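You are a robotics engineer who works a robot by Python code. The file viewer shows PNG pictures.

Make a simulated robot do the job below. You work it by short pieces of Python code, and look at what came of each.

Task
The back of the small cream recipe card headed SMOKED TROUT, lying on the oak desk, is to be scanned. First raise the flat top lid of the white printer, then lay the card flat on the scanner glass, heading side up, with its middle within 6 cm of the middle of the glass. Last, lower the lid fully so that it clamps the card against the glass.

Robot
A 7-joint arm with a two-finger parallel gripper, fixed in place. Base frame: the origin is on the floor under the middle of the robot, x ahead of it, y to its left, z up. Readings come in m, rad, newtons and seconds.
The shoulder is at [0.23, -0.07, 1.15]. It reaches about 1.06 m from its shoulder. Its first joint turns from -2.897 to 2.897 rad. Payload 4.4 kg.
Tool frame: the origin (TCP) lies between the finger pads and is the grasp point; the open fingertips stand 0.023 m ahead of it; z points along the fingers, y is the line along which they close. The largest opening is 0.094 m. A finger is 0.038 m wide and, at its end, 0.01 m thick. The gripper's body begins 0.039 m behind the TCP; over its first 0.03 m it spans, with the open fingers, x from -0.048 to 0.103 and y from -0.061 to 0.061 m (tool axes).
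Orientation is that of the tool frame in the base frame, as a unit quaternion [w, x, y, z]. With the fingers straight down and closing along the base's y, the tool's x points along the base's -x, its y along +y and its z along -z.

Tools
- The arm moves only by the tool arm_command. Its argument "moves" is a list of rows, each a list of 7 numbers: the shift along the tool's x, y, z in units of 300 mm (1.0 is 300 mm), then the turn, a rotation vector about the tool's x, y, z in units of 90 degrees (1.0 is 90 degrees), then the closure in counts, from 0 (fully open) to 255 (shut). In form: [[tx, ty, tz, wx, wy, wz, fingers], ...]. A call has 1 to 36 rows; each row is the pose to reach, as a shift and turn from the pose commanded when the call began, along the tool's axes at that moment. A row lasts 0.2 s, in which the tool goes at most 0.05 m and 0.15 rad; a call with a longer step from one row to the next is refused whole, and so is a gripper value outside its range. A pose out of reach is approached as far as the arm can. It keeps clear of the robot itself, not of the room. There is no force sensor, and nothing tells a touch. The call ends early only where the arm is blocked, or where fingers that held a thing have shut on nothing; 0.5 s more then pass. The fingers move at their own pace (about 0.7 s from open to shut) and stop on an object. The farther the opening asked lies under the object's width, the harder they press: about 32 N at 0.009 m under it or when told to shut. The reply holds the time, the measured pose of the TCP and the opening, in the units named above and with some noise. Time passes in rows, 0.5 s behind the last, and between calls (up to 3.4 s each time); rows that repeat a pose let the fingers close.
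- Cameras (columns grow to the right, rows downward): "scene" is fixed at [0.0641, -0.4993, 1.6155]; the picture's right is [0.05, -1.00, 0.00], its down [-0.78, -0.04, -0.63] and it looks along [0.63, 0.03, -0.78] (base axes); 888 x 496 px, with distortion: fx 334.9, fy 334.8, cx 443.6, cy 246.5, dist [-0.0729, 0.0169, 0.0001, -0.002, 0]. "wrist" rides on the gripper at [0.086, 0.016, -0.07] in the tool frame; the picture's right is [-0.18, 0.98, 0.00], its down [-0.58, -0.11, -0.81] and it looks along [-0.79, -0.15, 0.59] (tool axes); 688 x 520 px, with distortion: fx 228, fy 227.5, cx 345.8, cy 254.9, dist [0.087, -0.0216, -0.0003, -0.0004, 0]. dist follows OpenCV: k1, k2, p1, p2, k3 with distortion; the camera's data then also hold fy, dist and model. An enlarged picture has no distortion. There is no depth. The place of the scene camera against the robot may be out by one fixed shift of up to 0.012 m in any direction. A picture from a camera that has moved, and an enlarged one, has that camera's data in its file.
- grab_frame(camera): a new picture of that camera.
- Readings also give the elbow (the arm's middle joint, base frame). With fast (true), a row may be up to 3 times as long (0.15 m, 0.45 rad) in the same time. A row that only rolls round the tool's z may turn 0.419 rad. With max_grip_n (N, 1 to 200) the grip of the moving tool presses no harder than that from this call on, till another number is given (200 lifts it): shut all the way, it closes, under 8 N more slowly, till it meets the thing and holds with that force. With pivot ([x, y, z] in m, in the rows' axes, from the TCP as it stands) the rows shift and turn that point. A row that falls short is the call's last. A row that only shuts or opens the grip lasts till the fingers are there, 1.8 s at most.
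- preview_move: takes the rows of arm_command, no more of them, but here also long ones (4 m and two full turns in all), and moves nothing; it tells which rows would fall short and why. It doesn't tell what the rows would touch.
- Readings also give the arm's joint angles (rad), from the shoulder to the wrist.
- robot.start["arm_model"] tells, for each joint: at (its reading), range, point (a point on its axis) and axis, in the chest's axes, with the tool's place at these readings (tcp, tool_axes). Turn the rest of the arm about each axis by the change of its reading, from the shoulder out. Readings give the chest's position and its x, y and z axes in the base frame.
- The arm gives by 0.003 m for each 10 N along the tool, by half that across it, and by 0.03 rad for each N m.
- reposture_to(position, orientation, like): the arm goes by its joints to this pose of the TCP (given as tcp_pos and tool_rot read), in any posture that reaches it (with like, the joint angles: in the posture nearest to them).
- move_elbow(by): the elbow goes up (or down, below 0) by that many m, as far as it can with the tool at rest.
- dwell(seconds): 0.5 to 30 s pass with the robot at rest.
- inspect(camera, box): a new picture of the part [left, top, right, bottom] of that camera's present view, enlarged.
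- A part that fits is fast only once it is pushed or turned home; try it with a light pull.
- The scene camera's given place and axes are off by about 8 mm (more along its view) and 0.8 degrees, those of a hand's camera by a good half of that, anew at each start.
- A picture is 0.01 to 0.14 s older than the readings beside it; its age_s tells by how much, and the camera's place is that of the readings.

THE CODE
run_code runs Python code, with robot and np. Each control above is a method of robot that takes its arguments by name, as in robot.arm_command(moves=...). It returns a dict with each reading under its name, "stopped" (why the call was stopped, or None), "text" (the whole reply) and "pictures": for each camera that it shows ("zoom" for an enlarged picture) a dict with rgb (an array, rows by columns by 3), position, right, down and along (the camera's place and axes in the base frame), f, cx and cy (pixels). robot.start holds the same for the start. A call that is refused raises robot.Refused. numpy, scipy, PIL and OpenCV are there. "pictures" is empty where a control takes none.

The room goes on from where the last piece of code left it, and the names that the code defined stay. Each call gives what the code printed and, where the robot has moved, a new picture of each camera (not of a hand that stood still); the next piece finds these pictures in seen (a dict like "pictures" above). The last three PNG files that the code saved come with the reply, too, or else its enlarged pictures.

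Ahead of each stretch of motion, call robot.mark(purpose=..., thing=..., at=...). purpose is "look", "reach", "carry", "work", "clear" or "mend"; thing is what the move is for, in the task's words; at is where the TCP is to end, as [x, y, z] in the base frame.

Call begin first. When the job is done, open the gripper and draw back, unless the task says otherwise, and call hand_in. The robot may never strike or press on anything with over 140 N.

Request:
begin()

```text
The code runs in /workdir/runs/start0.
time_s: 0.0
tcp_pos: [0.4715, -0.2847, 1.2735]
tool_rot: [0.0, 0.001, 1.0, 0.001]
finger_gap: 0.0941
joint angles: [0.658, -0.218, -0.061, 2.292, -0.016, 1.068, -0.709]
elbow: [0.1823, -0.0343, 1.6111]
chest position: [0.231, -0.0002, 1.1504]
chest axes: [[1.0, -0.0004, -0.0009], [0.0004, 1.0, 0.0004], [0.0009, -0.0004, 1.0]]
at 0 s; pictures: scene, wrist
```

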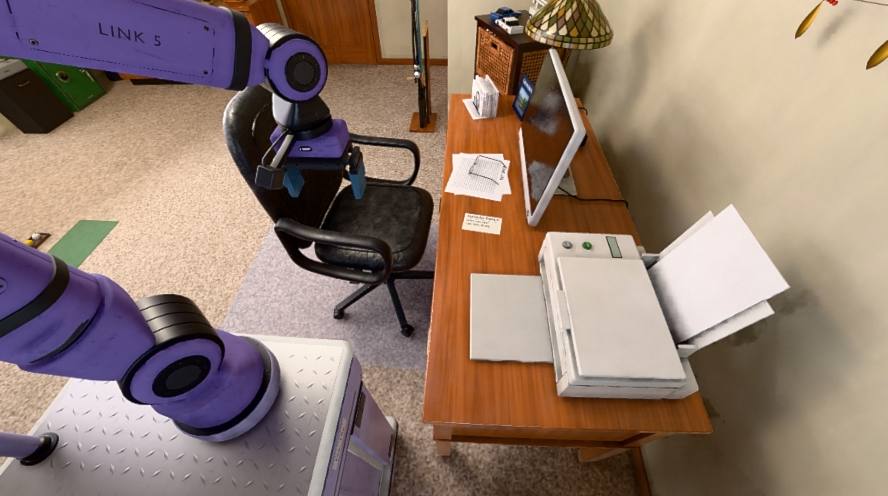

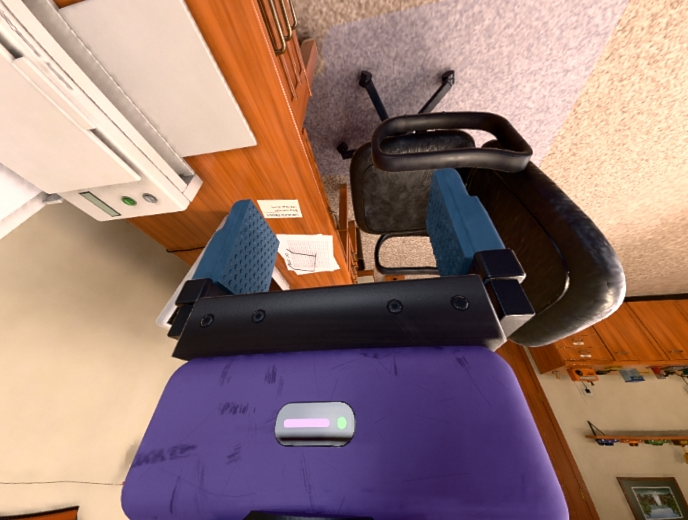

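```python
print(robot.start.keys())
print(robot.start['arm_model'])
for k,v in robot.start['pictures'].items():
    print(k,{a:b for a,b in v.items() if a!='rgb'})
z1=robot.inspect(camera='scene',box=[520,210,720,410])
z2=robot.inspect(camera='scene',box=[430,180,530,260])
z3=robot.inspect(camera='wrist',box=[0,0,320,260])
for z in (z1,z2,z3):
    print({a:b for a,b in z['pictures']['zoom'].items() if a!='rgb'}, z['pictures']['zoom']['rgb'].shape)
```

```text
dict_keys(['stopped', 'text', 'time_s', 'tcp_pos', 'tool_rot', 'finger_gap', 'joint angles', 'elbow', 'chest position', 'chest axes', 'pictures', 'arm_model'])
{'at': [0.65764, -0.21852, -0.06074, 2.29109, -0.01501, 1.06867, -0.7093], 'range': [[-2.86234, 2.86234], [-1.46608, 2.05949], [-2.56563, 2.56563], [0.03491, 2.56563], [-2.86234, 2.86234], [-2.00713, 2.00713], [-3.00197, 3.00197]], 'point': [[-0.0009, -0.0696, -0.1595], [-0.001, -0.0695, 0.0005], [-0.0252, -0.0509, 0.1371], [-0.0507, -0.0345, 0.4648], [0.0522, -0.1237, 0.4379], [0.2393, -0.2844, 0.3028], [0.2394, -0.2844, 0.2328]], 'axis': [[0.0009, -0.0004, -1.0], [0.6112, 0.7915, 0.0002], [-0.1724, 0.1329, 0.976], [0.657, 0.7538, 0.0134], [0.6654, -0.5713, -0.4805], [0.6516, 0.7586, 0.0003], [0.0009, -0.0004, -1.0]], 'slides': [False, False, False, False, False, False, False], 'tcp': [0.2395, -0.2845, 0.1258], 'tool_axes': [[-1.0, 0.0004, -0.0009], [0.0004, 1.0, -0.0004], [0.0009, -0.0004, -1.0]]}
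scene {'position': array([ 0.0641, -0.4993,  1.6155]), 'right': array([ 0.0547, -0.9985,  0.    ]), 'down': array([-0.7773, -0.0426, -0.6277]), 'along': array([ 0.6267,  0.0343, -0.7785]), 'f': 334.9, 'cx': 443.6, 'cy': 246.5, 'fy': 334.8, 'dist': array([-0.0729,  0.0169,  0.0001, -0.002 ,  0.    ]), 'model': 'radial', 'age_s': 0.091}
wrist {'position': array([ 0.3841, -0.269 ,  1.3457]), 'right': array([1.854e-01, 9.827e-01, 8.000e-04]), 'down': array([ 0.5826, -0.1107,  0.8053]), 'along': array([ 0.7913, -0.1489, -0.593 ]), 'f': 228.0, 'cx': 345.8, 'cy': 254.9, 'fy': 227.5, 'dist': array([ 0.087 , -0.0216, -0.0003, -0.0004,  0.    ]), 'model': 'radial', 'age_s': 0.029}
{'position': array([ 0.0641, -0.4993,  1.6155]), 'right': array([ 0.0547, -0.9985,  0.    ]), 'down': array([-0.7773, -0.0426, -0.6277]), 'along': array([ 0.6267,  0.0343, -0.7785]), 'f': 784.7, 'cx': 8.0, 'cy': 90.0, 'age_s': 0.091} (498, 888, 3)
{'position': array([ 0.0641, -0.4993,  1.6155]), 'right': array([ 0.0547, -0.9985,  0.    ]), 'down': array([-0.7773, -0.0426, -0.6277]), 'along': array([ 0.6267,  0.0343, -0.7785]), 'f': 2066.7, 'cx': 216.8, 'cy': 414.3, 'age_s': 0.091} (498, 888, 3)
{'position': array([ 0.3841, -0.269 ,  1.3457]), 'right': array([1.854e-01, 9.827e-01, 8.000e-04]), 'down': array([ 0.5826, -0.1107,  0.8053]), 'along': array([ 0.7913, -0.1489, -0.593 ]), 'f': 479.2, 'cx': 709.8, 'cy': 505.2, 'age_s': 0.029} (516, 688, 3)
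at 0 s; pictures: 002_zoom.png, 003_zoom.png, 004_zoom.png
```

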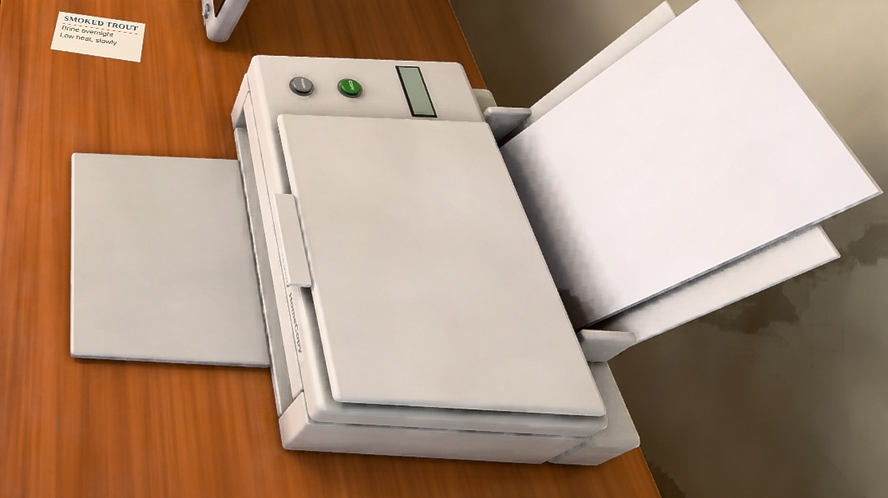

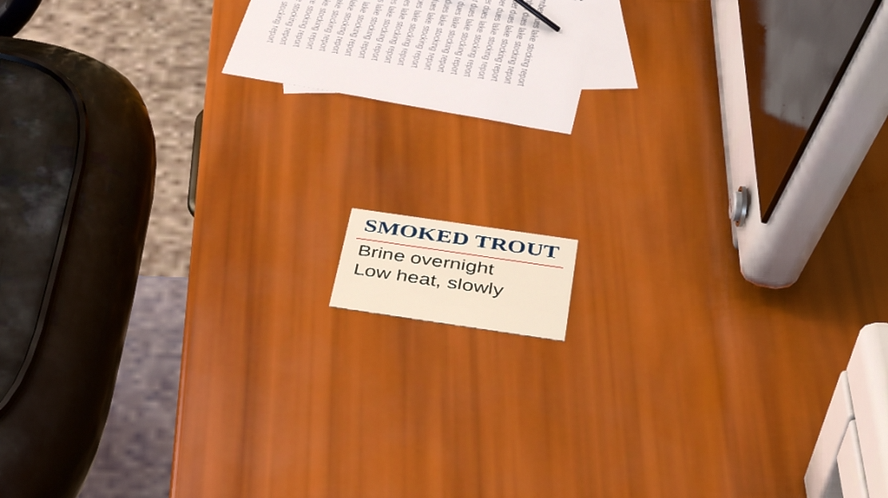

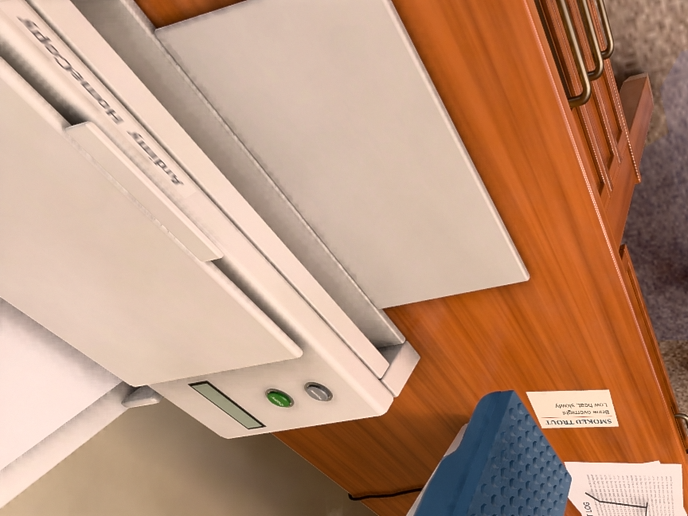

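```python
import cv2
from PIL import Image
from scipy.spatial.transform import Rotation as Rot
np.set_printoptions(precision=4,suppress=True)
def ray(p,u,v):
    fy=p.get('fy',p['f'])
    if 'dist' in p and p['dist'] is not None:
        K=np.array([[p['f'],0,p['cx']],[0,fy,p['cy']],[0,0,1]])
        x,y=cv2.undistortPointsIter(np.array([[[u,v]]],float),K,np.array(p['dist'],float),None,None,(cv2.TERM_CRITERIA_COUNT|cv2.TERM_CRITERIA_EPS,100,1e-9))[0,0]
    else:
        x,y=(u-p['cx'])/p['f'],(v-p['cy'])/fy
    d=x*np.array(p['right'])+y*np.array(p['down'])+np.array(p['along'])
    return np.array(p['position']),d/np.linalg.norm(d)
def proj(p,X):
    X=np.atleast_2d(X)-p['position']
    c=np.stack([X@p['right'],X@p['down'],X@p['along']],1)
    fy=p.get('fy',p['f'])
    K=np.array([[p['f'],0,p['cx']],[0,fy,p['cy']],[0,0,1]])
    d=np.array(p['dist'],float) if 'dist' in p else np.zeros(5)
    return cv2.projectPoints(c,np.zeros(3),np.zeros(3),K,d)[0][:,0]
def tri(*rays):
    A=np.zeros((3,3));b=np.zeros(3)
    for o,d in rays:
        M=np.eye(3)-np.outer(d,d);A+=M;b+=M@o
    X=np.linalg.solve(A,b)
    return X,[float(np.round(np.linalg.norm(np.cross(X-o,d)),4)) for o,d in rays]
def onz(p,u,v,z):
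    o,d=ray(p,u,v);return o+d*(z-o[2])/d[2]
Z1,Z2,Z3=[z['pictures']['zoom'] for z in (z1,z2,z3)]
S0=robot.start['pictures']['scene'];W0=robot.start['pictures']['wrist']
for n,a,b in [('green',(Z1,350,86),(Z3,280,398)),('grey',(Z1,302,85),(Z3,319,392)),
 ('lid corner far front',(Z1,279,116),(Z3,302,356)),('tray corner',(Z1,72,154),(Z3,529,280)),
 ('tab far',(Z1,276,194),(Z3,222,257)),('tab near',(Z1,289,286),(Z3,91,122)),
 ('lcd1',(Z1,396,66),(Z3,246,429)),('lcd2',(Z1,437,117),(Z3,189,384)),
 ('card TL',(Z2,352,208),(Z3,618,426)),('card BL',(Z2,329,306),(Z3,609,390)),('card BR',(Z2,565,341),(Z3,526,392))]:
    print(n,*tri(ray(*a),ray(*b)))
```

```text
green [ 0.6858 -0.8803  0.8766] [0.0016, 0.0016]
grey [ 0.6857 -0.8231  0.8763] [0.0006, 0.0006]
lid corner far front [ 0.6284 -0.7832  0.8886] [0.0005, 0.0005]
tray corner [ 0.6548 -0.5525  0.7547] [0.0015, 0.0015]
tab far [ 0.5203 -0.7621  0.8897] [0.0006, 0.0006]
tab near [ 0.4155 -0.7588  0.8892] [0.0004, 0.0004]
lcd1 [ 0.6998 -0.9288  0.9048] [0.0012, 0.0012]
lcd2 [ 0.6474 -0.9748  0.873 ] [0.001, 0.001]
card TL [ 0.9277 -0.5322  0.7446] [0.0017, 0.0017]
card BL [ 0.8514 -0.5204  0.7424] [0.0017, 0.0017]
card BR [ 0.8305 -0.6523  0.7435] [0.0011, 0.0011]
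at 0 s; pictures: none, as the robot has not moved
```

```python
z4=robot.inspect(camera='scene',box=[540,270,600,350]);Z4=z4['pictures']['zoom']
z5=robot.inspect(camera='scene',box=[560,335,710,415]);Z5=z5['pictures']['zoom']
z6=robot.inspect(camera='wrist',box=[0,30,150,190]);Z6=z6['pictures']['zoom']
for z in (0.74,0.75,0.76):
    c=[onz(Z2,*p,z) for p in [(352,208),(578,240),(565,341),(329,306)]]
    print(z,np.array(c),[np.linalg.norm(c[i]-c[i-1]) for i in range(4)])
```

```text
0.74 [[ 0.9298 -0.532   0.74  ]
 [ 0.9109 -0.6641  0.74  ]
 [ 0.8322 -0.6526  0.74  ]
 [ 0.8513 -0.5201  0.74  ]] [np.float64(0.07946382210683431), np.float64(0.13345586763813042), np.float64(0.0795695686098417), np.float64(0.1339108850812823)]
0.75 [[ 0.92   -0.5317  0.75  ]
 [ 0.9013 -0.6623  0.75  ]
 [ 0.8234 -0.6508  0.75  ]
 [ 0.8423 -0.5198  0.75  ]] [np.float64(0.07855618279093676), np.float64(0.13193152877304615), np.float64(0.07866072145267611), np.float64(0.13238134898669318)]
0.76 [[ 0.9101 -0.5313  0.76  ]
 [ 0.8916 -0.6604  0.76  ]
 [ 0.8147 -0.6491  0.76  ]
 [ 0.8333 -0.5196  0.76  ]] [np.float64(0.0776485434750391), np.float64(0.13040718990796174), np.float64(0.07775187429551063), np.float64(0.13085181289210407)]
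at 0 s; pictures: 005_zoom.png, 006_zoom.png, 007_zoom.png
```

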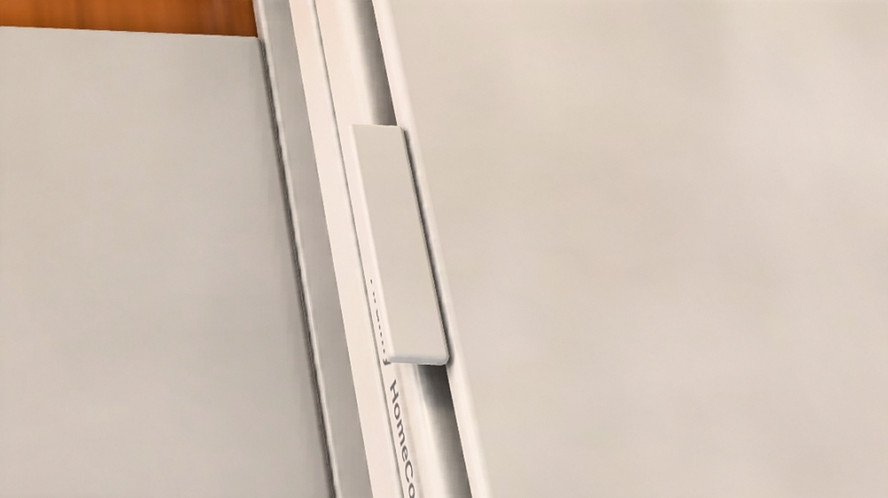

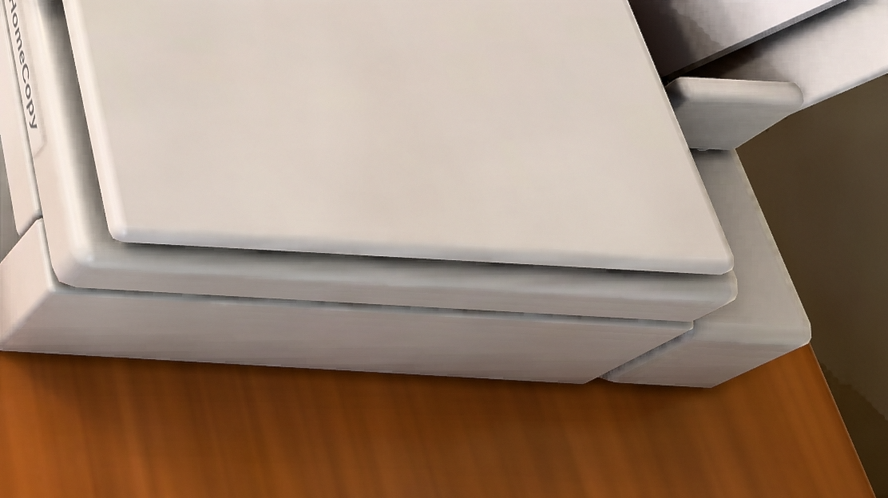

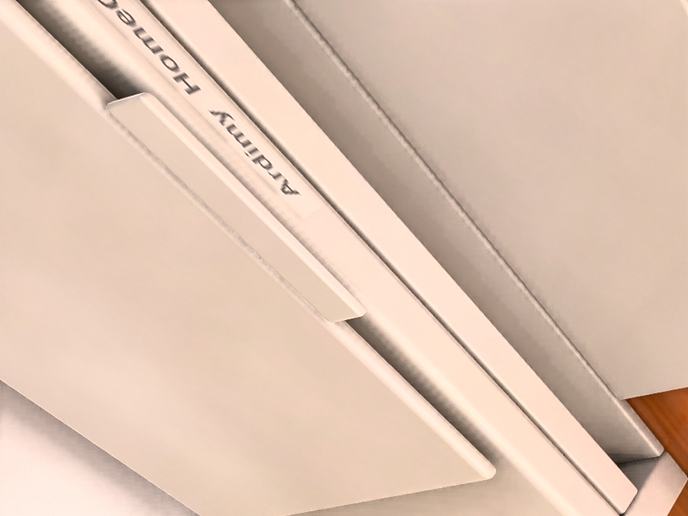

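```python
for n,p in [('lid FF',(279,115)),('lid FB',(487,123)),('lid NB',(605,412)),('lid NF',(334,398))]:
    print(n,onz(Z1,*p,0.890))
for n,a,b in [('tab far out',(Z4,352,126),(Z6,360,313)),('tab near out',(Z4,389,358),(Z6,143,96)),('tab far in',(Z4,402,127),(Z6,332,321)),('tab near in',(Z4,446,360),(Z6,109,104))]:
    print(n,*tri(ray(*a),ray(*b)))
for n,p,z in [('body top NF',(68,268),.876),('body top NB',(735,283),.876),('bot NF',(0,350),.745),('bot NB',(585,383),.745),('bot NB2',(712,388),.745)]:
    print(n,onz(Z5,*p,z))
print('body top FF',onz(Z1,254,57,.876),'FB',onz(Z1,461,64,.876))
for p in [(423,421),(450,95),(711,432)]: print('desk',onz(S0,*p,.745))
for p in [(214,0),(171,497)]: print('desk edge',onz(Z2,*p,.745))
for p in [(72,154),(72,355),(238,160),(268,365)]: print('tray',onz(Z1,*p,.755))
for p in [(222,73),(283,93),(571,134),(637,88)]: print('paper',onz(Z2,*p,.745))
z7=robot.inspect(camera='scene',box=[400,40,640,260]);Z7=z7['pictures']['zoom']
z8=robot.inspect(camera='scene',box=[230,90,390,210]);Z8=z8['pictures']['zoom']
z9=robot.inspect(camera='wrist',box=[150,140,560,380]);Z9=z9['pictures']['zoom']
```

```text
lid FF [ 0.6282 -0.7827  0.89  ]
lid FB [ 0.6296 -1.0194  0.89  ]
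lid NB [ 0.3087 -1.0195  0.89  ]
lid NF [ 0.3078 -0.7805  0.89  ]
tab far out [ 0.5179 -0.7591  0.8932] [0.0003, 0.0003]
tab near out [ 0.4152 -0.7571  0.8942] [0.0006, 0.0006]
tab far in [ 0.5188 -0.7798  0.8928] [0.0003, 0.0003]
tab near in [ 0.4154 -0.7787  0.8929] [0.0002, 0.0002]
body top NF [ 0.2977 -0.7658  0.876 ]
body top NB [ 0.3064 -1.0279  0.876 ]
bot NF [ 0.301  -0.7753  0.745 ]
bot NB [ 0.3014 -1.0358  0.745 ]
bot NB2 [ 0.3024 -1.092   0.745 ]
body top FF [ 0.7293 -0.7716  0.876 ] FB [ 0.7317 -1.027   0.876 ]
desk [ 0.2287 -0.4416  0.745 ]
desk [ 1.8131 -0.4388  0.745 ]
desk [ 0.2264 -1.138   0.745 ]
desk edge [ 1.1077 -0.4404  0.745 ]
desk edge [ 0.708 -0.44   0.745]
tray [ 0.6529 -0.5518  0.755 ]
tray [ 0.3844 -0.5528  0.755 ]
tray [ 0.6554 -0.7696  0.755 ]
tray [ 0.3851 -0.7677  0.755 ]
paper [ 1.0383 -0.4492  0.745 ]
paper [ 1.022  -0.4879  0.745 ]
paper [ 0.995  -0.6638  0.745 ]
paper [ 1.0386 -0.7069  0.745 ]
at 0 s; pictures: 008_zoom.png, 009_zoom.png, 010_zoom.png
```

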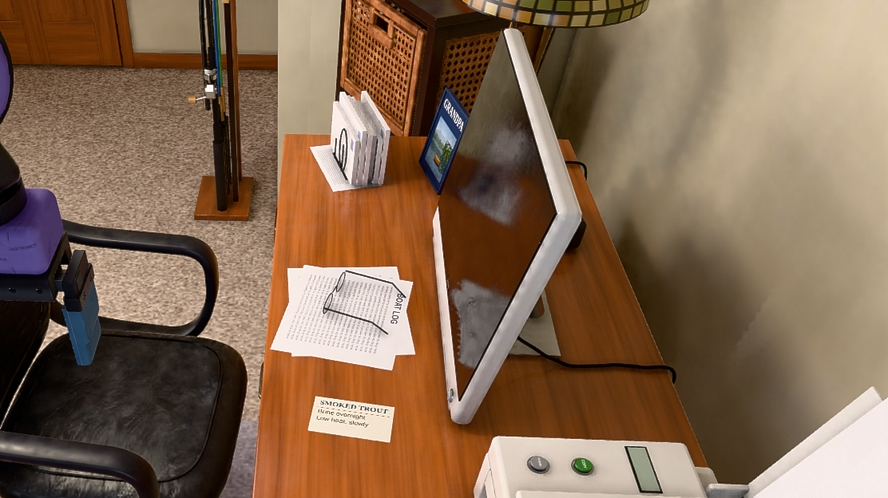

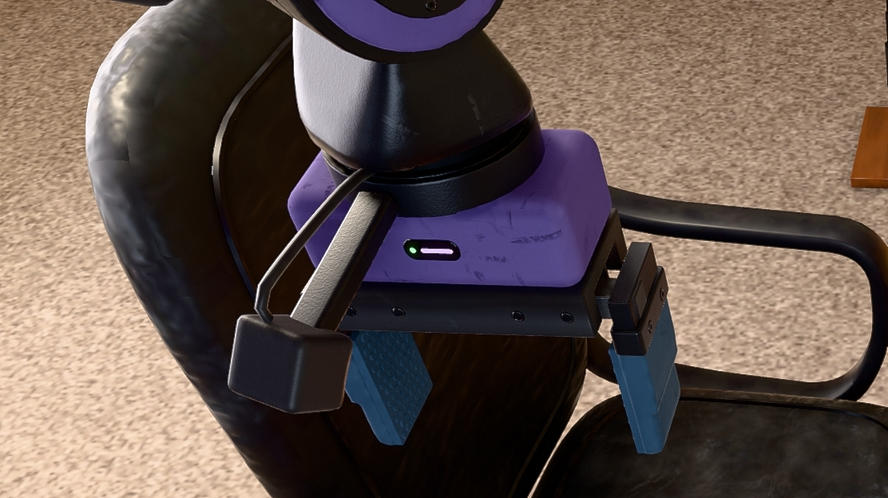

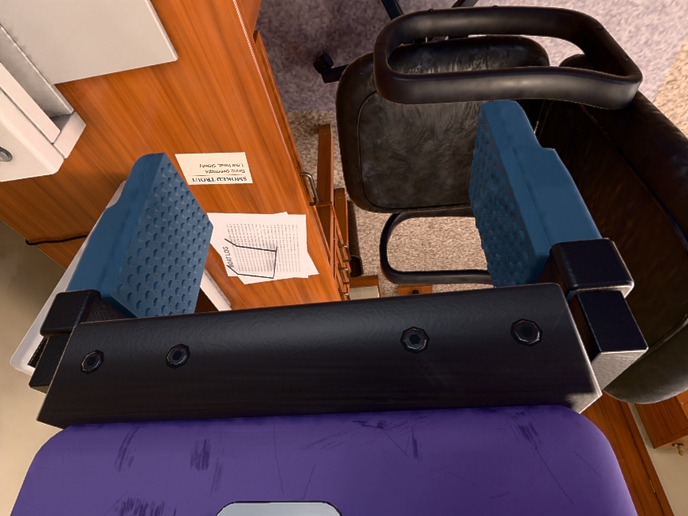

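```python
AM=robot.start['arm_model']
CH=np.array(robot.start['chest position']);CA=np.array(robot.start['chest axes']).T
q0=np.array(AM['at']);P0=np.array(AM['point']);A0=np.array(AM['axis']);A0/=np.linalg.norm(A0,axis=1)[:,None];RG=np.array(AM['range'])
def fk(q,full=False):
    R=np.eye(3);t=np.zeros(3);pts=[];axs=[]
    for i in range(7):
        pts.append(R@P0[i]+t);axs.append(R@A0[i])
        Ri=Rot.from_rotvec(A0[i]*(q[i]-q0[i])).as_matrix()
        t=t+R@(P0[i]-Ri@P0[i]);R=R@Ri
    p=CH+CA@(R@np.array(AM['tcp'])+t);Rt=CA@R@np.array(AM['tool_axes']).T
    if full: return p,Rt,np.array(pts)@CA.T+CH,np.array(axs)@CA.T
    return p,Rt
def ik(p,R,q,it=200):
    q=np.array(q,float)
    for _ in range(it):
        pp,RR,pts,axs=fk(q,True)
        e=np.r_[p-pp,0.3*Rot.from_matrix(R@RR.T).as_rotvec()]
        if np.linalg.norm(e)<1e-5:break
        J=np.r_[np.cross(axs,pp-pts).T,0.3*axs.T]
        dq=J.T@np.linalg.solve(J@J.T+1e-4*np.eye(6),e)
        q=np.clip(q+dq*min(1,0.2/np.abs(dq).max()),RG[:,0],RG[:,1])
    return q,np.linalg.norm(e)
def q2R(q): return Rot.from_quat([q[1],q[2],q[3],q[0]]).as_matrix()
def R2q(R):
    x=Rot.from_matrix(R).as_quat();return [float(x[3]),float(x[0]),float(x[1]),float(x[2])]
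RD=np.diag([-1.,1,-1])
def RP(pitch,yaw=0):  # pitch: degrees below horizontal, pointing to -y; yaw about base z
    return Rot.from_euler('z',yaw,degrees=True).as_matrix()@Rot.from_euler('x',pitch-90,degrees=True).as_matrix()@RD
print(RP(0))
print(fk(q0))
for n,p,R in [('tab',[0.467,-0.75,0.89],RP(5)),('lid90',[0.467,-1.0,1.14],RP(45)),('lid105',[0.45,-1.07,1.13],RP(30)),('card press',[0.88,-0.58,0.77],RP(90)),('card pinch',[0.88,-0.41,0.745],RP(0)),('card pinch yaw',[0.88,-0.41,0.745],RP(0,20)),('place',[0.467,-0.83,0.92],RP(25))]:
    for s in ([1,0.3,0,1.8,0,-1,-0.5],[0.6,0.6,0,1.4,1.3,1.3,-1.5],[0.6,0.6,0,1.4,-1.3,-1.3,1]):
        q,e=ik(np.array(p),R,s);print(n,q,round(e,4),'elbow',fk(q,True)[2][3])
za=robot.inspect(camera='scene',box=[215,70,455,300]);ZA=za['pictures']['zoom']
zb=robot.inspect(camera='wrist',box=[330,80,640,350]);ZB=zb['pictures']['zoom']
```

```text
[[-1.  0.  0.]
 [ 0.  0. -1.]
 [ 0. -1. -0.]]
(array([ 0.4705, -0.2848,  1.2759]), array([[-1.    ,  0.0008, -0.    ],
       [ 0.0008,  1.    , -0.    ],
       [ 0.    , -0.    , -1.    ]]))
tab [ 0.9187  1.1717 -0.2616  1.8169  0.5411 -1.2179 -1.4482] 0.0 elbow [ 0.4915 -0.4305  1.2948]
tab [ 0.1926  2.0595 -1.6725  1.8472  2.8623  0.4853 -2.3111] 0.1058 elbow [ 0.6281 -0.19    0.9357]
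tab [ 0.4939  1.4215 -0.8194  1.8169  0.661  -0.9091 -0.9458] 0.0 elbow [ 0.6252 -0.3175  1.192 ]
lid90 [ 1.3855  1.0858  0.2865  0.7721 -0.7437  0.6195 -0.885 ] 0.0 elbow [ 0.3209 -0.4915  1.3328]
lid90 [ 1.0426  1.1564 -0.7318  0.7721  0.6301  0.5983 -1.5124] 0.0 elbow [ 0.4271 -0.4635  1.3101]
lid90 [ 0.9888  1.2122 -0.9497  0.7719 -2.2347 -0.6568  1.5267] 0.0 elbow [ 0.4461 -0.4605  1.2918]
lid105 [ 1.3109  1.2918 -0.0268  0.4296 -0.4976  0.4396 -0.9632] 0.0 elbow [ 0.3469 -0.5145  1.2391]
lid105 [ 1.1574  1.3668 -0.9043  0.4297  0.7278  0.4615 -1.3939] 0.0 elbow [ 0.3852 -0.5061  1.22  ]
lid105 [ 1.1311  1.4102 -1.157   0.4293 -2.0992 -0.5057  1.6708] 0.0 elbow [ 0.3922 -0.5052  1.2088]
card press [ 0.6438  1.4666 -0.061   0.7381  0.0753  0.9384 -0.695 ] 0.0 elbow [ 0.6028 -0.3529  1.1578]
card press [ 0.472   1.5237 -0.5805  0.7381  0.7007  1.0155 -0.9216] 0.0 elbow [ 0.6358 -0.3029  1.1378]
card press [ 0.4304  1.5556 -0.7272  0.7378 -2.2734 -1.0572  2.1718] 0.0 elbow [ 0.6425 -0.29    1.1267]
card pinch [ 0.327   1.5803  0.1353  1.1545  1.2165 -1.5604 -1.998 ] 0.0 elbow [ 0.673  -0.2142  1.1049]
card pinch [ 0.2057  1.5762 -0.0666  1.1545  1.4072 -1.429  -1.9631] 0.0 elbow [ 0.6857 -0.1678  1.1066]
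card pinch [-0.3753  2.0595 -1.3137  1.1547 -0.1033  0.7489  0.619 ] 0.0 elbow [0.6233 0.0416 0.9225]
card pinch yaw [ 0.3598  1.5213  0.1028  1.3643  0.8651 -1.4822 -1.8322] 0.0 elbow [ 0.6693 -0.2306  1.1323]
card pinch yaw [-0.4512  2.0595 -1.2336  1.3642  2.3552 -0.4131 -1.8816] 0.0 elbow [0.612  0.0713 0.9197]
card pinch yaw [-0.1731  1.6811 -0.6718  1.3642  1.5094 -0.9011 -1.5846] 0.0 elbow [ 0.6875 -0.0164  1.067 ]
place [ 0.8778  1.113  -0.4541  1.6369  0.4154 -0.5723 -1.3443] 0.0 elbow [ 0.4936 -0.4162  1.3232]
place [ 1.4349  1.0846  0.343   1.6369  0.5369 -0.8435 -2.1106] 0.0 elbow [ 0.3021 -0.4947  1.3339]
place [ 0.5578  1.3845 -0.9936  1.6369 -0.0069 -0.4704 -0.4281] 0.0 elbow [ 0.6037 -0.3445  1.2148]
at 0 s; pictures: 011_zoom.png, 012_zoom.png
```

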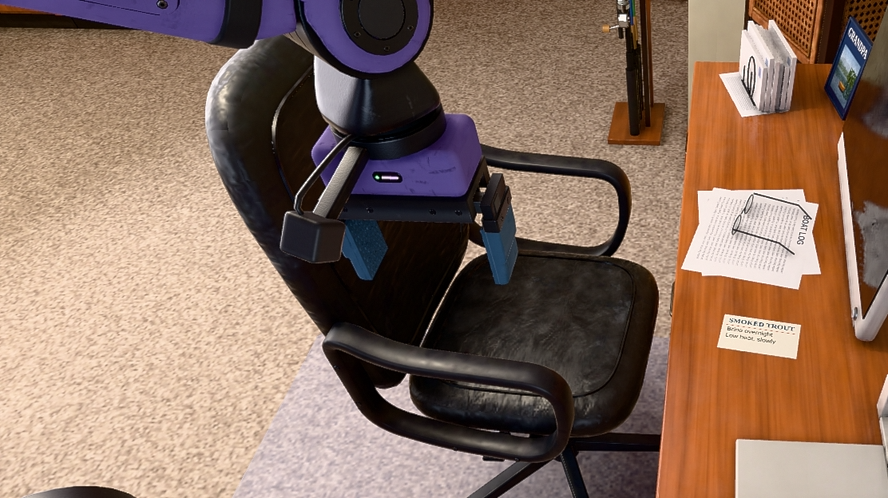

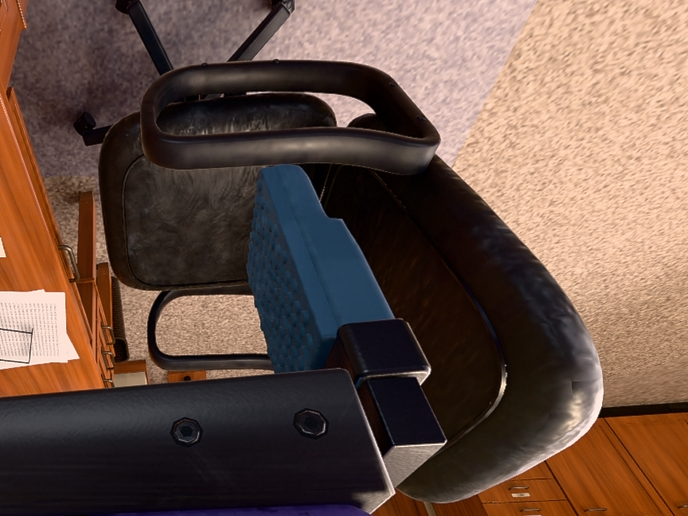

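```python
for n,a,b in [('arm rear top',(ZA,338,335),(ZB,428,150)),('arm front top',(ZA,553,380),(ZB,160,152)),('arm front low',(ZA,555,447),(ZB,170,82)),('far arm front',(ZA,620,170),(ZB,160,360)),('seat front far',(ZA,645,272),(ZB,120,280))]:
    print(n,*tri(ray(*a),ray(*b)))
# armrest's top centre line by closest epipolar match
for a in [(360,340),(400,356),(450,366),(500,371),(535,375)]:
    best=None
    for u in np.linspace(160,430,271):
        v=np.interp(u,[160,200,260,330,380,420],[150,152,148,147,153,158])
        X,e=tri(ray(ZA,*a),ray(ZB,u,v))
        if best is None or e[0]<best[1]:best=(X,e[0],u)
    print(a,best)
print('monitor low corner',tri(ray(Z7,460,420),ray(Z9,118,190)),'top corner',tri(ray(Z7,570,215),ray(Z9,14,368)))
```

```text
arm rear top [0.8189 0.1184 0.7703] [0.0084, 0.0084]
arm front top [ 0.8178 -0.2358  0.6726] [0.0014, 0.0014]
arm front low [ 0.8272 -0.1997  0.4378] [0.0076, 0.0076]
far arm front [ 1.5088 -0.2763  0.6349] [0.0013, 0.0013]
seat front far [ 1.2533 -0.3554  0.539 ] [0.0005, 0.0005]
(360, 340) (array([0.8595, 0.1073, 0.7118]), 0.0, np.float64(386.0))
(400, 356) (array([0.887 , 0.0673, 0.64  ]), 0.0002, np.float64(339.0))
(450, 366) (array([ 0.862 , -0.0359,  0.6475]), 0.0001, np.float64(279.0))
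(500, 371) (array([ 0.8182, -0.147 ,  0.6928]), 0.0001, np.float64(217.0))
(535, 375) (array([ 0.7694, -0.2258,  0.7459]), 0.0, np.float64(169.0))
monitor low corner (array([ 0.8319, -0.7509,  0.8104]), [0.0072, 0.0072]) top corner (array([ 0.851 , -0.8129,  1.1411]), [0.0012, 0.0012])
at 0 s; pictures: none, as the robot has not moved
```

```python
rs=[robot.grab_frame(camera='wrist') for _ in range(5)]
print(rs[0].keys());print(rs[0]['text'])
for r in rs: print(r.get('tcp_pos'),r.get('tool_rot'),r['pictures']['wrist']['position'],r['pictures']['wrist']['along'])
from scipy.spatial.transform import Slerp
from scipy.interpolate import CubicSpline,PchipInterpolator
CMD={'p':np.array([0.4703,-0.285,1.2757]),'R':RD.copy(),'g':0.094}
def cnt(g): return float(np.clip(255*(1-g/0.094),0,255))
def mkrows(poses):
    rows=[]
    for p,R,g in poses:
        t=CMD['R'].T@(np.array(p)-CMD['p'])/0.3
        w=Rot.from_matrix(CMD['R'].T@R).as_rotvec()/(np.pi/2)
        rows.append([*map(float,t),*map(float,w),round(cnt(g))])
    return rows
def path(wps,v=0.04,w=0.12,start=None,nmin=2):
    st=start or (CMD['p'],CMD['R'],CMD['g'])
    W=[st]+list(wps)
    P=np.array([a[0] for a in W],float);G=np.array([a[2] for a in W])
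    RV=np.array([Rot.from_matrix(st[1].T@a[1]).as_rotvec() for a in W])
    d=np.maximum(np.linalg.norm(np.diff(P,axis=0),axis=1)/v,np.linalg.norm(np.diff(RV,axis=0),axis=1)/w)+1e-6
    s=np.r_[0,np.cumsum(d)]
    fP,fR,fG=PchipInterpolator(s,P),PchipInterpolator(s,RV),PchipInterpolator(s,G)
    ss=np.linspace(0,s[-1],600)
    dd=np.maximum(np.linalg.norm(np.diff(fP(ss),axis=0),axis=1)/v,np.linalg.norm(np.diff(fR(ss),axis=0),axis=1)/w)+1e-9
    L=np.r_[0,np.cumsum(dd)]
    n=max(nmin,int(np.ceil(L[-1]+2)))
    sp=np.minimum(1,np.minimum(np.arange(1,n+1),np.arange(n,0,-1))/3.)
    u=np.interp(np.cumsum(sp)/sp.sum()*L[-1],L,ss)
    return [(fP(x),st[1]@Rot.from_rotvec(fR(x)).as_matrix(),float(fG(x))) for x in u]
def show(r):
    print('stopped',r['stopped'],'| t',r['time_s'],'tcp',np.array(r['tcp_pos']),'cmd',CMD['p'],'gap',r['finger_gap'])
    print(' rot err',Rot.from_matrix(q2R(r['tool_rot'])@CMD['R'].T).as_rotvec(),'q',r['joint angles'],'elbow',r['elbow'],'fk',fk(np.array(r['joint angles']))[0])
def run(poses,**kw):
    global last
    r=robot.arm_command(moves=mkrows(poses),**kw)
    CMD.update(p=np.array(poses[-1][0],float),R=poses[-1][1],g=poses[-1][2]);show(r);last=r
    if r['stopped']: print(r['text'])
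    return r
def prev(poses): print(robot.preview_move(moves=mkrows(poses))['text'])
pre=np.array([0.462,-0.70,0.90])
qpre,e=ik(pre,RP(5),[0.8,1.1,-0.35,1.9,0.5,-1.2,-1.3]);print(qpre,e)
for s in np.linspace(0,1,8):
    p,R=fk(q0+(qpre-q0)*s);print(p,R[:,2])
pp=path([(pre,RP(5),0.04)]);print(len(pp));prev(pp)
```

```text
dict_keys(['stopped', 'text', 'taken', 'pictures'])
taken
None None [ 0.3841 -0.269   1.3457] [ 0.7913 -0.1489 -0.593 ]
None None [ 0.3841 -0.269   1.3457] [ 0.7913 -0.1489 -0.593 ]
None None [ 0.3841 -0.269   1.3457] [ 0.7913 -0.1489 -0.593 ]
None None [ 0.3841 -0.269   1.3457] [ 0.7913 -0.1489 -0.593 ]
None None [ 0.3841 -0.269   1.3457] [ 0.7913 -0.1489 -0.593 ]
[ 0.7919  1.152  -0.3561  1.9595  0.5886 -1.2528 -1.3314] 1.5949498188448535e-08
[ 0.4705 -0.2848  1.2759] [-0. -0. -1.]
[ 0.5332 -0.3581  1.2272] [ 0.1656 -0.0934 -0.9818]
[ 0.5753 -0.4373  1.172 ] [ 0.2717 -0.2449 -0.9307]
[ 0.5926 -0.5171  1.1122] [ 0.3025 -0.4363 -0.8475]
[ 0.5846 -0.5899  1.0513] [ 0.2602 -0.6367 -0.7259]
[ 0.5551 -0.6483  0.9938] [ 0.1681 -0.8128 -0.5578]
[ 0.5113 -0.6862  0.943 ] [ 0.0661 -0.9377 -0.3411]
[ 0.462 -0.7    0.9  ] [ 0.     -0.9962 -0.0872]
16
every row is in reach
at 0 s; pictures: scene, wrist
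```

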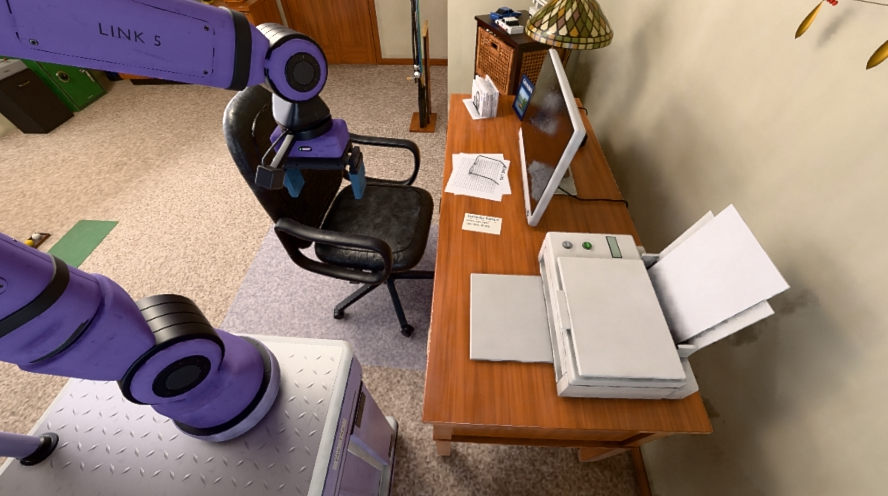

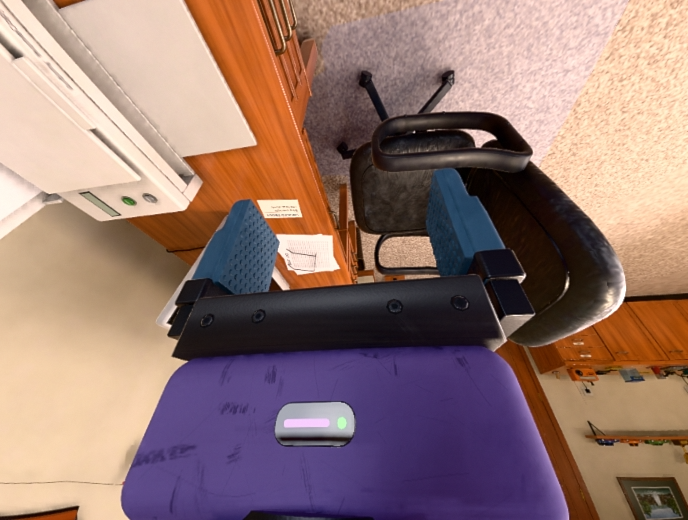

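```python
pre=np.array([0.462,-0.695,0.895])
qpre,e=ik(pre,RP(0),[0.8,1.1,-0.35,1.9,0.5,-1.2,-1.3])
robot.mark(purpose='reach',thing='top lid of the white printer',at=[0.462,-0.745,0.89])
r=robot.reposture_to(position=pre.tolist(),orientation=R2q(RP(0)),like=qpre.tolist())
CMD.update(p=pre,R=RP(0));show(r);print(r['text'])
```

```text
stopped None | t 5.7 tcp [ 0.4626 -0.6954  0.8951] cmd [ 0.462 -0.695  0.895] gap 0.0941
 rot err [-0.0028  0.0028  0.0057] q [0.778, 1.192, -0.361, 1.953, 0.627, -1.358, -1.312] elbow [0.5367, -0.3926, 1.2852] fk [ 0.4619 -0.6938  0.8979]
time_s: 5.7
tcp_pos: [0.4626, -0.6954, 0.8951]
tool_rot: [-0.001, 0.003, -0.706, 0.708]
finger_gap: 0.0941
joint angles: [0.778, 1.192, -0.361, 1.953, 0.627, -1.358, -1.312]
elbow: [0.5367, -0.3926, 1.2852]
chest position: [0.2318, -0.0006, 1.1496]
chest axes: [[1.0, 0.0, -0.0012], [0.0, 1.0, 0.0012], [0.0012, -0.0012, 1.0]]
at 6 s; pictures: scene, wrist
```

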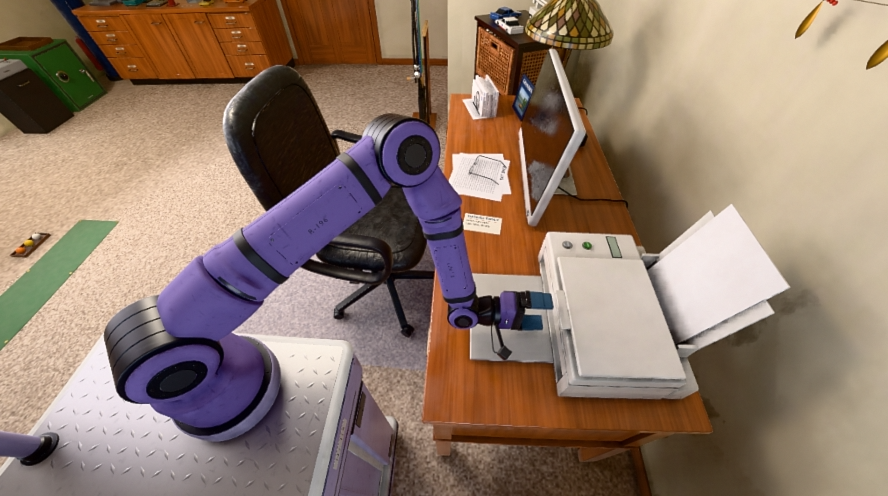

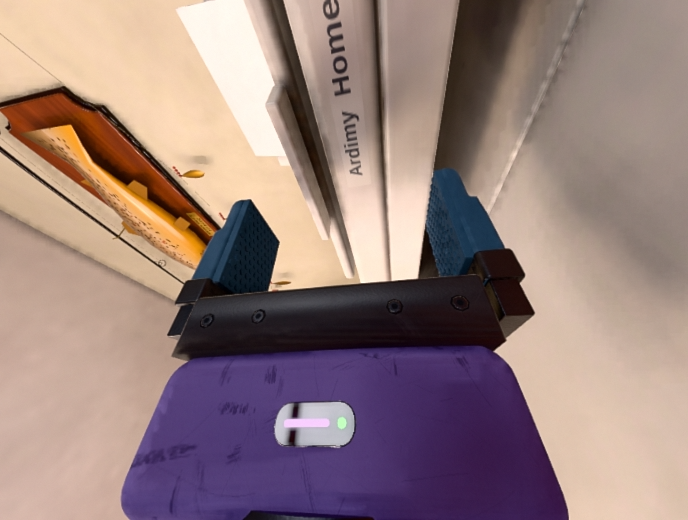

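```python
W1=seen['wrist'];S1=seen['scene']
def zoom(cam,box): return robot.inspect(camera=cam,box=box)['pictures']['zoom']
ZC=zoom('wrist',[200,60,480,290]);ZD=zoom('scene',[480,275,600,355]);ZE=zoom('wrist',[230,60,350,150])
print({a:b for a,b in W1.items() if a!='rgb'})
```

```text
{'position': array([ 0.3756, -0.6256,  0.8791]), 'right': array([ 0.1816, -0.0011, -0.9834]), 'down': array([0.5803, 0.8075, 0.1062]), 'along': array([ 0.794 , -0.5899,  0.1473]), 'f': 228.0, 'cx': 345.8, 'cy': 254.9, 'fy': 227.5, 'dist': array([ 0.087 , -0.0216, -0.0003, -0.0004,  0.    ]), 'model': 'radial', 'age_s': 0.031}
at 6 s; pictures: 022_zoom.png, 023_zoom.png, 024_zoom.png
```

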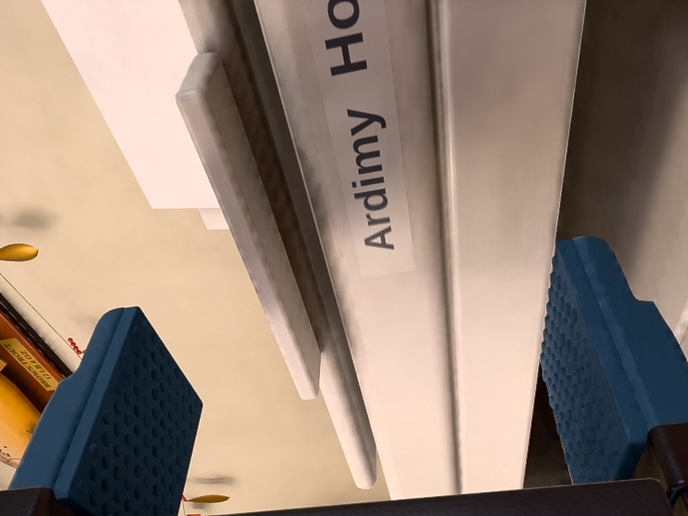

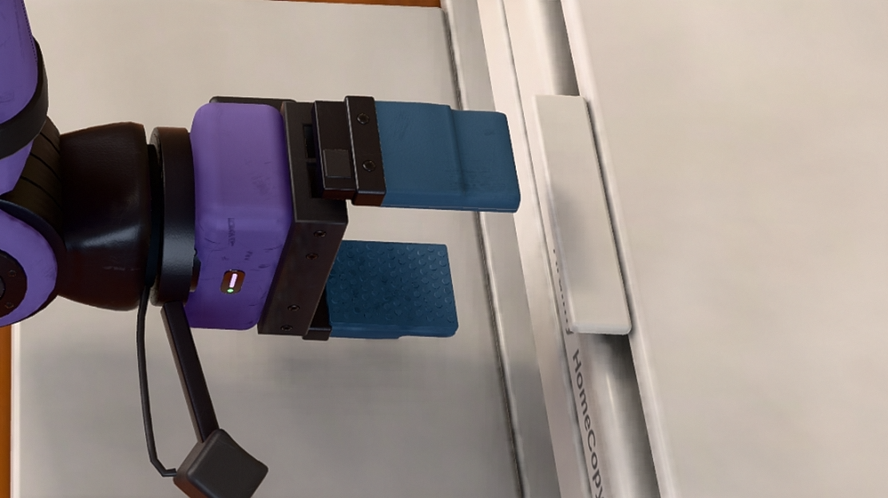

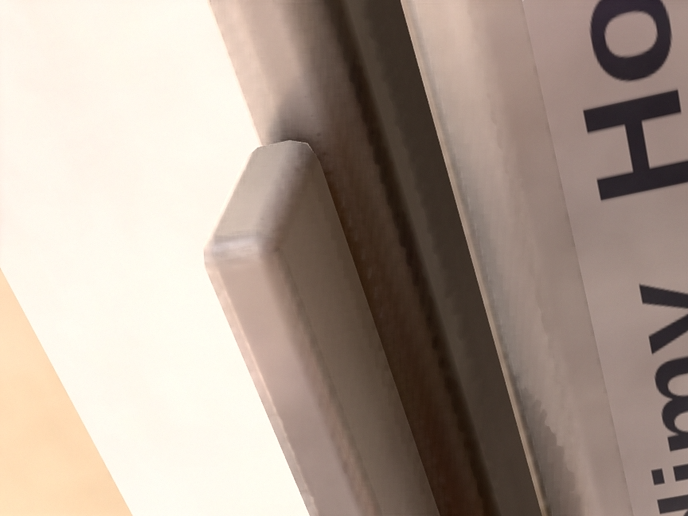

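```python
def ony(p,u,v,y):
    o,d=ray(p,u,v);return o+d*(y-o[1])/d[1]
def onx(p,u,v,x):
    o,d=ray(p,u,v);return o+d*(x-o[0])/d[0]
print('tab near out top',tri(ray(ZE,205,254),ray(Z6,145,93),ray(Z4,386,360)))
print('tab far out top',tri(ray(ZC,302,398),ray(Z6,362,315),ray(Z4,350,125)))
print('A',tri(ray(ZC,393,247),ray(Z6,299,194)))
print('H',tri(ray(ZC,361,71),ray(Z6,201,88),ray(Z4,391,382)))
print('lid corner',tri(ray(ZC,361,489),ray(Z6,493,476),ray(Z1,278,115)))
print('tab under',ony(ZE,272,245,-0.758),ony(ZC,319,396,-0.758))
for yy in(-0.768,):
    print('body top edge',ony(ZC,254,0,yy),ony(ZC,391,498,yy),'seam',ony(ZC,436,0,yy),ony(ZC,458,490,yy),'low',ony(ZC,585,0,yy),ony(ZC,524,485,yy))
print('lid under',ony(ZE,340,0,-0.78),ony(ZE,500,510,-0.78),'lid top',ony(ZE,210,0,-0.782))
T=lambda v:CMD['p']+np.array(v)@CMD['R'].T
print(proj(ZC,T([[.019,-.047,.023],[-.019,-.047,.023],[.019,-.057,.023],[.019,.047,.023],[.019,.057,.023]])))
print(proj(ZD,T([[.019,-.057,.023],[-.019,-.057,.023],[.019,.047,.023],[-.019,.047,.023]])))
```

```text
tab near out top (array([ 0.41  , -0.7408,  0.9162]), [0.0064, 0.0072, 0.0097])
tab far out top (array([ 0.5081, -0.7429,  0.9174]), [0.0051, 0.0085, 0.0083])
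A (array([ 0.4612, -0.7435,  0.8833]), [0.0039, 0.0039])
H (array([ 0.417 , -0.7535,  0.8805]), [0.0067, 0.0088, 0.0092])
lid corner (array([ 0.6121, -0.7654,  0.9154]), [0.005, 0.0088, 0.0073])
tab under [ 0.4198 -0.758   0.9226] [ 0.5269 -0.758   0.9217]
body top edge [ 0.4081 -0.768   0.9076] [ 0.6287 -0.768   0.9068] seam [ 0.4152 -0.768   0.8692] [ 0.6265 -0.768   0.8707] low [ 0.421  -0.768   0.8378] [ 0.6275 -0.768   0.8366]
lid under [ 0.4093 -0.78    0.9155] [ 0.4593 -0.78    0.9147] lid top [ 0.4076 -0.782   0.9277]
[[131.7363 303.3466]
 [202.5467 409.5913]
 [ 90.4928 309.7217]
 [576.8404 234.5452]
 [631.3058 226.1262]]
[[496.3168 182.6307]
 [481.7939  94.3664]
 [433.1353 306.9903]
 [421.7612 223.6418]]
at 6 s; pictures: none, as the robot has not moved
```

```python
from scipy.optimize import least_squares
def is_scene(p): return abs(p['position'][2]-1.6155)<1e-3
def corr(p,x=None):
    x=CAL if x is None else x
    d=x[:6] if is_scene(p) else x[6:12]
    R=np.stack([p['right'],p['down'],p['along']],1)
    R2=R@Rot.from_rotvec(d[3:]).as_matrix()
    o=dict(p);o.update(position=p['position']+R@d[:3],right=R2[:,0],down=R2[:,1],along=R2[:,2]);return o
OBS={'green':[(Z1,350,86),(Z3,280,398)],'grey':[(Z1,302,85),(Z3,319,392)],
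'tray':[(Z1,72,154),(Z3,529,280)],'lcd1':[(Z1,396,66),(Z3,266,426)],'lcd2':[(Z1,437,117),(Z3,189,384)],
'cTL':[(Z2,352,208),(Z3,618,426)],'cBL':[(Z2,329,306),(Z3,609,390)],'cBR':[(Z2,565,341),(Z3,526,392)],
'tabN':[(ZE,205,254),(Z6,145,93),(Z4,386,360)],'tabF':[(ZC,302,398),(Z6,362,315),(Z4,350,125)],
'A':[(ZC,393,247),(Z6,299,194)],'H':[(ZC,361,71),(Z6,187,73),(Z4,391,382)],
'lidFF':[(ZC,361,489),(Z6,493,476),(Z1,278,115)]}
KNOWN=[(ZC,134,307,T([.019,-.047,.023])),(ZC,203,405,T([-.019,-.047,.023])),
(ZD,520,205,T([.019,-.057,.023])),(ZD,506,112,T([-.019,-.057,.023])),(ZD,458,329,T([.019,.047,.023])),(ZD,446,244,T([-.019,.047,.023]))]
CAL=np.zeros(12)
def bundle():
    global CAL,PTS
    names=list(OBS);X0=np.array([tri(*[ray(corr(p),u,v) for p,u,v in OBS[n]])[0] for n in names])
    def res(x,verbose=False):
        r=[x[:12]/np.array([.007,.007,.01,.012,.012,.012,.003,.003,.004,.006,.006,.006])]
        for i,n in enumerate(names):
            X=x[12+3*i:15+3*i]
            for p,u,v in OBS[n]:
                dist=np.linalg.norm(X-p['position'])
                e=(proj(corr(p,x),X)[0]-[u,v])/p['f']/np.hypot(0.0015,0.0007/dist);r.append(e)
            if verbose:print(n,X,np.round(np.concatenate(r[-len(OBS[n]):]),1))
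        for p,u,v,X in KNOWN:
            dist=np.linalg.norm(X-p['position'])
            r.append((proj(corr(p,x),X)[0]-[u,v])/p['f']/np.hypot(0.0015,0.0008/dist))
            if verbose:print('known',np.round(r[-1],1))
        return np.concatenate(r)
    s=least_squares(res,np.r_[CAL,X0.ravel()],loss='soft_l1',x_scale=0.01,diff_step=None)
    CAL=s.x[:12];PTS={n:s.x[12+3*i:15+3*i] for i,n in enumerate(names)};res(s.x,True);print('CAL',CAL)
bundle()
```

```text
green [ 0.6711 -0.8582  0.905 ] [-0.1  0.8 -0.   0.5]
grey [ 0.6715 -0.8032  0.9044] [-0.1  0.2 -0.   0.2]
tray [ 0.6406 -0.541   0.7906] [ 0.1 -0.3  0.1 -0.2]
lcd1 [ 0.7092 -0.9217  0.9027] [ 0.  -0.3  0.  -0.2]
lcd2 [ 0.6336 -0.9481  0.903 ] [ 0.1 -0.4  0.  -0.3]
cTL [ 0.9034 -0.5217  0.7808] [-0.   0.1 -0.   0.1]
cBL [ 0.8293 -0.5102  0.7794] [-0.  0. -0.  0.]
cBR [ 0.81   -0.6373  0.7797] [ 0.  -0.1  0.  -0.1]
tabN [ 0.4098 -0.7383  0.9202] [ 0.4  0.8 -0.4 -0.6  0.1 -0.5]
tabF [ 0.5101 -0.7407  0.9207] [ 0.4  0.5 -0.5 -0.  -0.  -0.2]
A [ 0.4625 -0.7528  0.8817] [ 0.3  0.5 -0.4 -0. ]
H [ 0.4112 -0.7499  0.8829] [-1.  -7.9  1.2  1.3 -0.1  5.1]
lidFF [ 0.615  -0.7631  0.9182] [-0.   0.1  0.1 -0.   0.2  0.1]
known [ 0.7 -0.5]
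known [-0.3 -0.2]
known [ 0.3 -0.6]
known [-0.2  0.5]
known [-0.2 -0.3]
known [-0.3 -0.1]
CAL [-0.0026 -0.0022  0.0029  0.0077 -0.0055  0.0054  0.0035  0.0007 -0.0092
 -0.0058 -0.004  -0.008 ]
at 6 s; pictures: none, as the robot has not moved
```

```python
del OBS['H']
OBS['paperF']=[(ZC,150,208),(S0,731.5,204.5)]
OBS['paperN']=[(W1,177,9),(Z1,883,190)]
OBS['trayIn']=[(Z4,258,38),(Z6,622,399)]
bundle()
c=corr
print('tab under',onx(c(ZE),272,245,0.410),ony(c(ZC),319,396,-0.7405))
for yy in(-0.752,):
    print('body top edge',ony(c(ZC),254,0,yy-.004),ony(c(ZC),391,498,yy-.004),'seam',ony(c(ZC),436,0,yy),ony(c(ZC),458,490,yy),'low',ony(c(ZC),585,0,yy),ony(c(ZC),524,485,yy))
print('tab root',onx(c(ZE),258,147,.41),onx(c(ZE),308,143,.41))
print('lid under',ony(c(ZE),340,0,-0.764),ony(c(ZE),500,510,-0.764),'lid top',ony(c(ZE),210,0,-0.762))
for n,p in [('lid FF',(279,115)),('lid FB',(487,123)),('lid NB',(605,410)),('lid NF',(334,396))]:
    print(n,onz(c(Z1),*p,0.921))
for n,p,z in [('body top NF',(62,268),.902),('body top NB',(735,283),.902),('bot NF',(0,350),.78),('bot NB',(585,383),.78),('bot NB2',(712,388),.78)]:
    print(n,onz(c(Z5),*p,z))
for p in [(214,0),(171,497)]: print('desk edge',onz(c(Z2),*p,.78))
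cc=[onz(c(Z2),*p,.781) for p in [(352,208),(578,240),(565,341),(329,306)]]
print(np.array(cc),[np.linalg.norm(cc[i]-cc[i-1]) for i in range(4)])
for n,a,b in [('arm rear top',(ZA,338,335),(ZB,428,150)),('arm front top',(ZA,553,380),(ZB,160,152))]:
    print(n,*tri(ray(c(a[0]),*a[1:]),ray(c(b[0]),*b[1:])))
ZF=zoom('scene',[640,320,720,400]);ZG=zoom('scene',[610,225,690,300])
```

```text
green [ 0.6693 -0.8565  0.9059] [-0.1  0.9 -0.   0.5]
grey [ 0.6699 -0.8021  0.9051] [-0.1  0.3 -0.   0.2]
tray [ 0.64   -0.5417  0.7897] [ 0.1 -0.2  0.  -0.1]
lcd1 [ 0.707  -0.9193  0.904 ] [ 0.  -0.2  0.  -0.1]
lcd2 [ 0.6316 -0.9455  0.9045] [ 0.1 -0.2  0.  -0.2]
cTL [ 0.9018 -0.5221  0.7804] [-0.  0. -0.  0.]
cBL [ 0.8282 -0.5108  0.7786] [ 0. -0.  0. -0.]
cBR [ 0.8083 -0.6372  0.7798] [ 0.  -0.1  0.  -0.1]
tabN [ 0.4095 -0.7382  0.9203] [-0.1 -0.2  0.2  0.   0.2 -0.1]
tabF [ 0.5093 -0.7404  0.9208] [ 0.3  0.4 -0.4  0.   0.   0. ]
A [ 0.4617 -0.7522  0.8821] [ 0.1  0.1 -0.1 -0. ]
lidFF [ 0.6139 -0.7628  0.9183] [ 0.   0.3 -0.1 -0.   0.4  0.2]
paperF [ 0.6158 -1.0967  1.1274] [ 0.1 -0.7 -0.5 -0.8]
paperN [ 0.4027 -1.1018  1.1271] [-0.1  0.3  0.1  0.6]
trayIn [ 0.6414 -0.7499  0.7882] [-0.1  0.1 -0.   0.1]
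known [ 0.6 -0.6]
known [-0.3 -0.1]
known [ 0.3 -0.6]
known [-0.1  0.3]
known [-0.3 -0.2]
known [-0.3 -0.1]
CAL [-0.0008 -0.0011  0.007   0.0074 -0.0064  0.0037  0.0035  0.0008 -0.0084
 -0.0039 -0.0051 -0.0079]
tab under [ 0.41   -0.7383  0.9148] [ 0.5088 -0.7405  0.9147]
body top edge [ 0.4015 -0.756   0.9031] [ 0.6135 -0.756   0.9023] seam [ 0.4071 -0.752   0.8666] [ 0.6037 -0.752   0.8679] low [ 0.4123 -0.752   0.8376] [ 0.604  -0.752   0.8363]
tab root [ 0.41   -0.7612  0.9205] [ 0.41   -0.7594  0.9154]
lid under [ 0.4019 -0.764   0.91  ] [ 0.4487 -0.764   0.9093] lid top [ 0.3995 -0.762   0.9203]
lid FF [ 0.6121 -0.7624  0.921 ]
lid FB [ 0.6123 -0.9867  0.921 ]
lid NB [ 0.3082 -0.9863  0.921 ]
lid NF [ 0.3077 -0.7602  0.921 ]
body top NF [ 0.2982 -0.7455  0.902 ]
body top NB [ 0.3063 -0.9975  0.902 ]
bot NF [ 0.3014 -0.7548  0.78  ]
bot NB [ 0.3015 -1.0022  0.78  ]
bot NB2 [ 0.3024 -1.0554  0.78  ]
desk edge [ 1.08   -0.4339  0.78  ]
desk edge [ 0.6931 -0.4342  0.78  ]
[[ 0.9012 -0.5221  0.781 ]
 [ 0.8822 -0.648   0.781 ]
 [ 0.8068 -0.637   0.781 ]
 [ 0.8258 -0.5107  0.781 ]] [np.float64(0.0762123426182887), np.float64(0.12728797729551036), np.float64(0.07621644758975374), np.float64(0.12765497239661847)]
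arm rear top [0.7499 0.061  0.8607] [0.0063, 0.0063]
arm front top [ 0.7853 -0.2407  0.7264] [0.0035, 0.0035]
at 6 s; pictures: 025_zoom.png, 026_zoom.png
```

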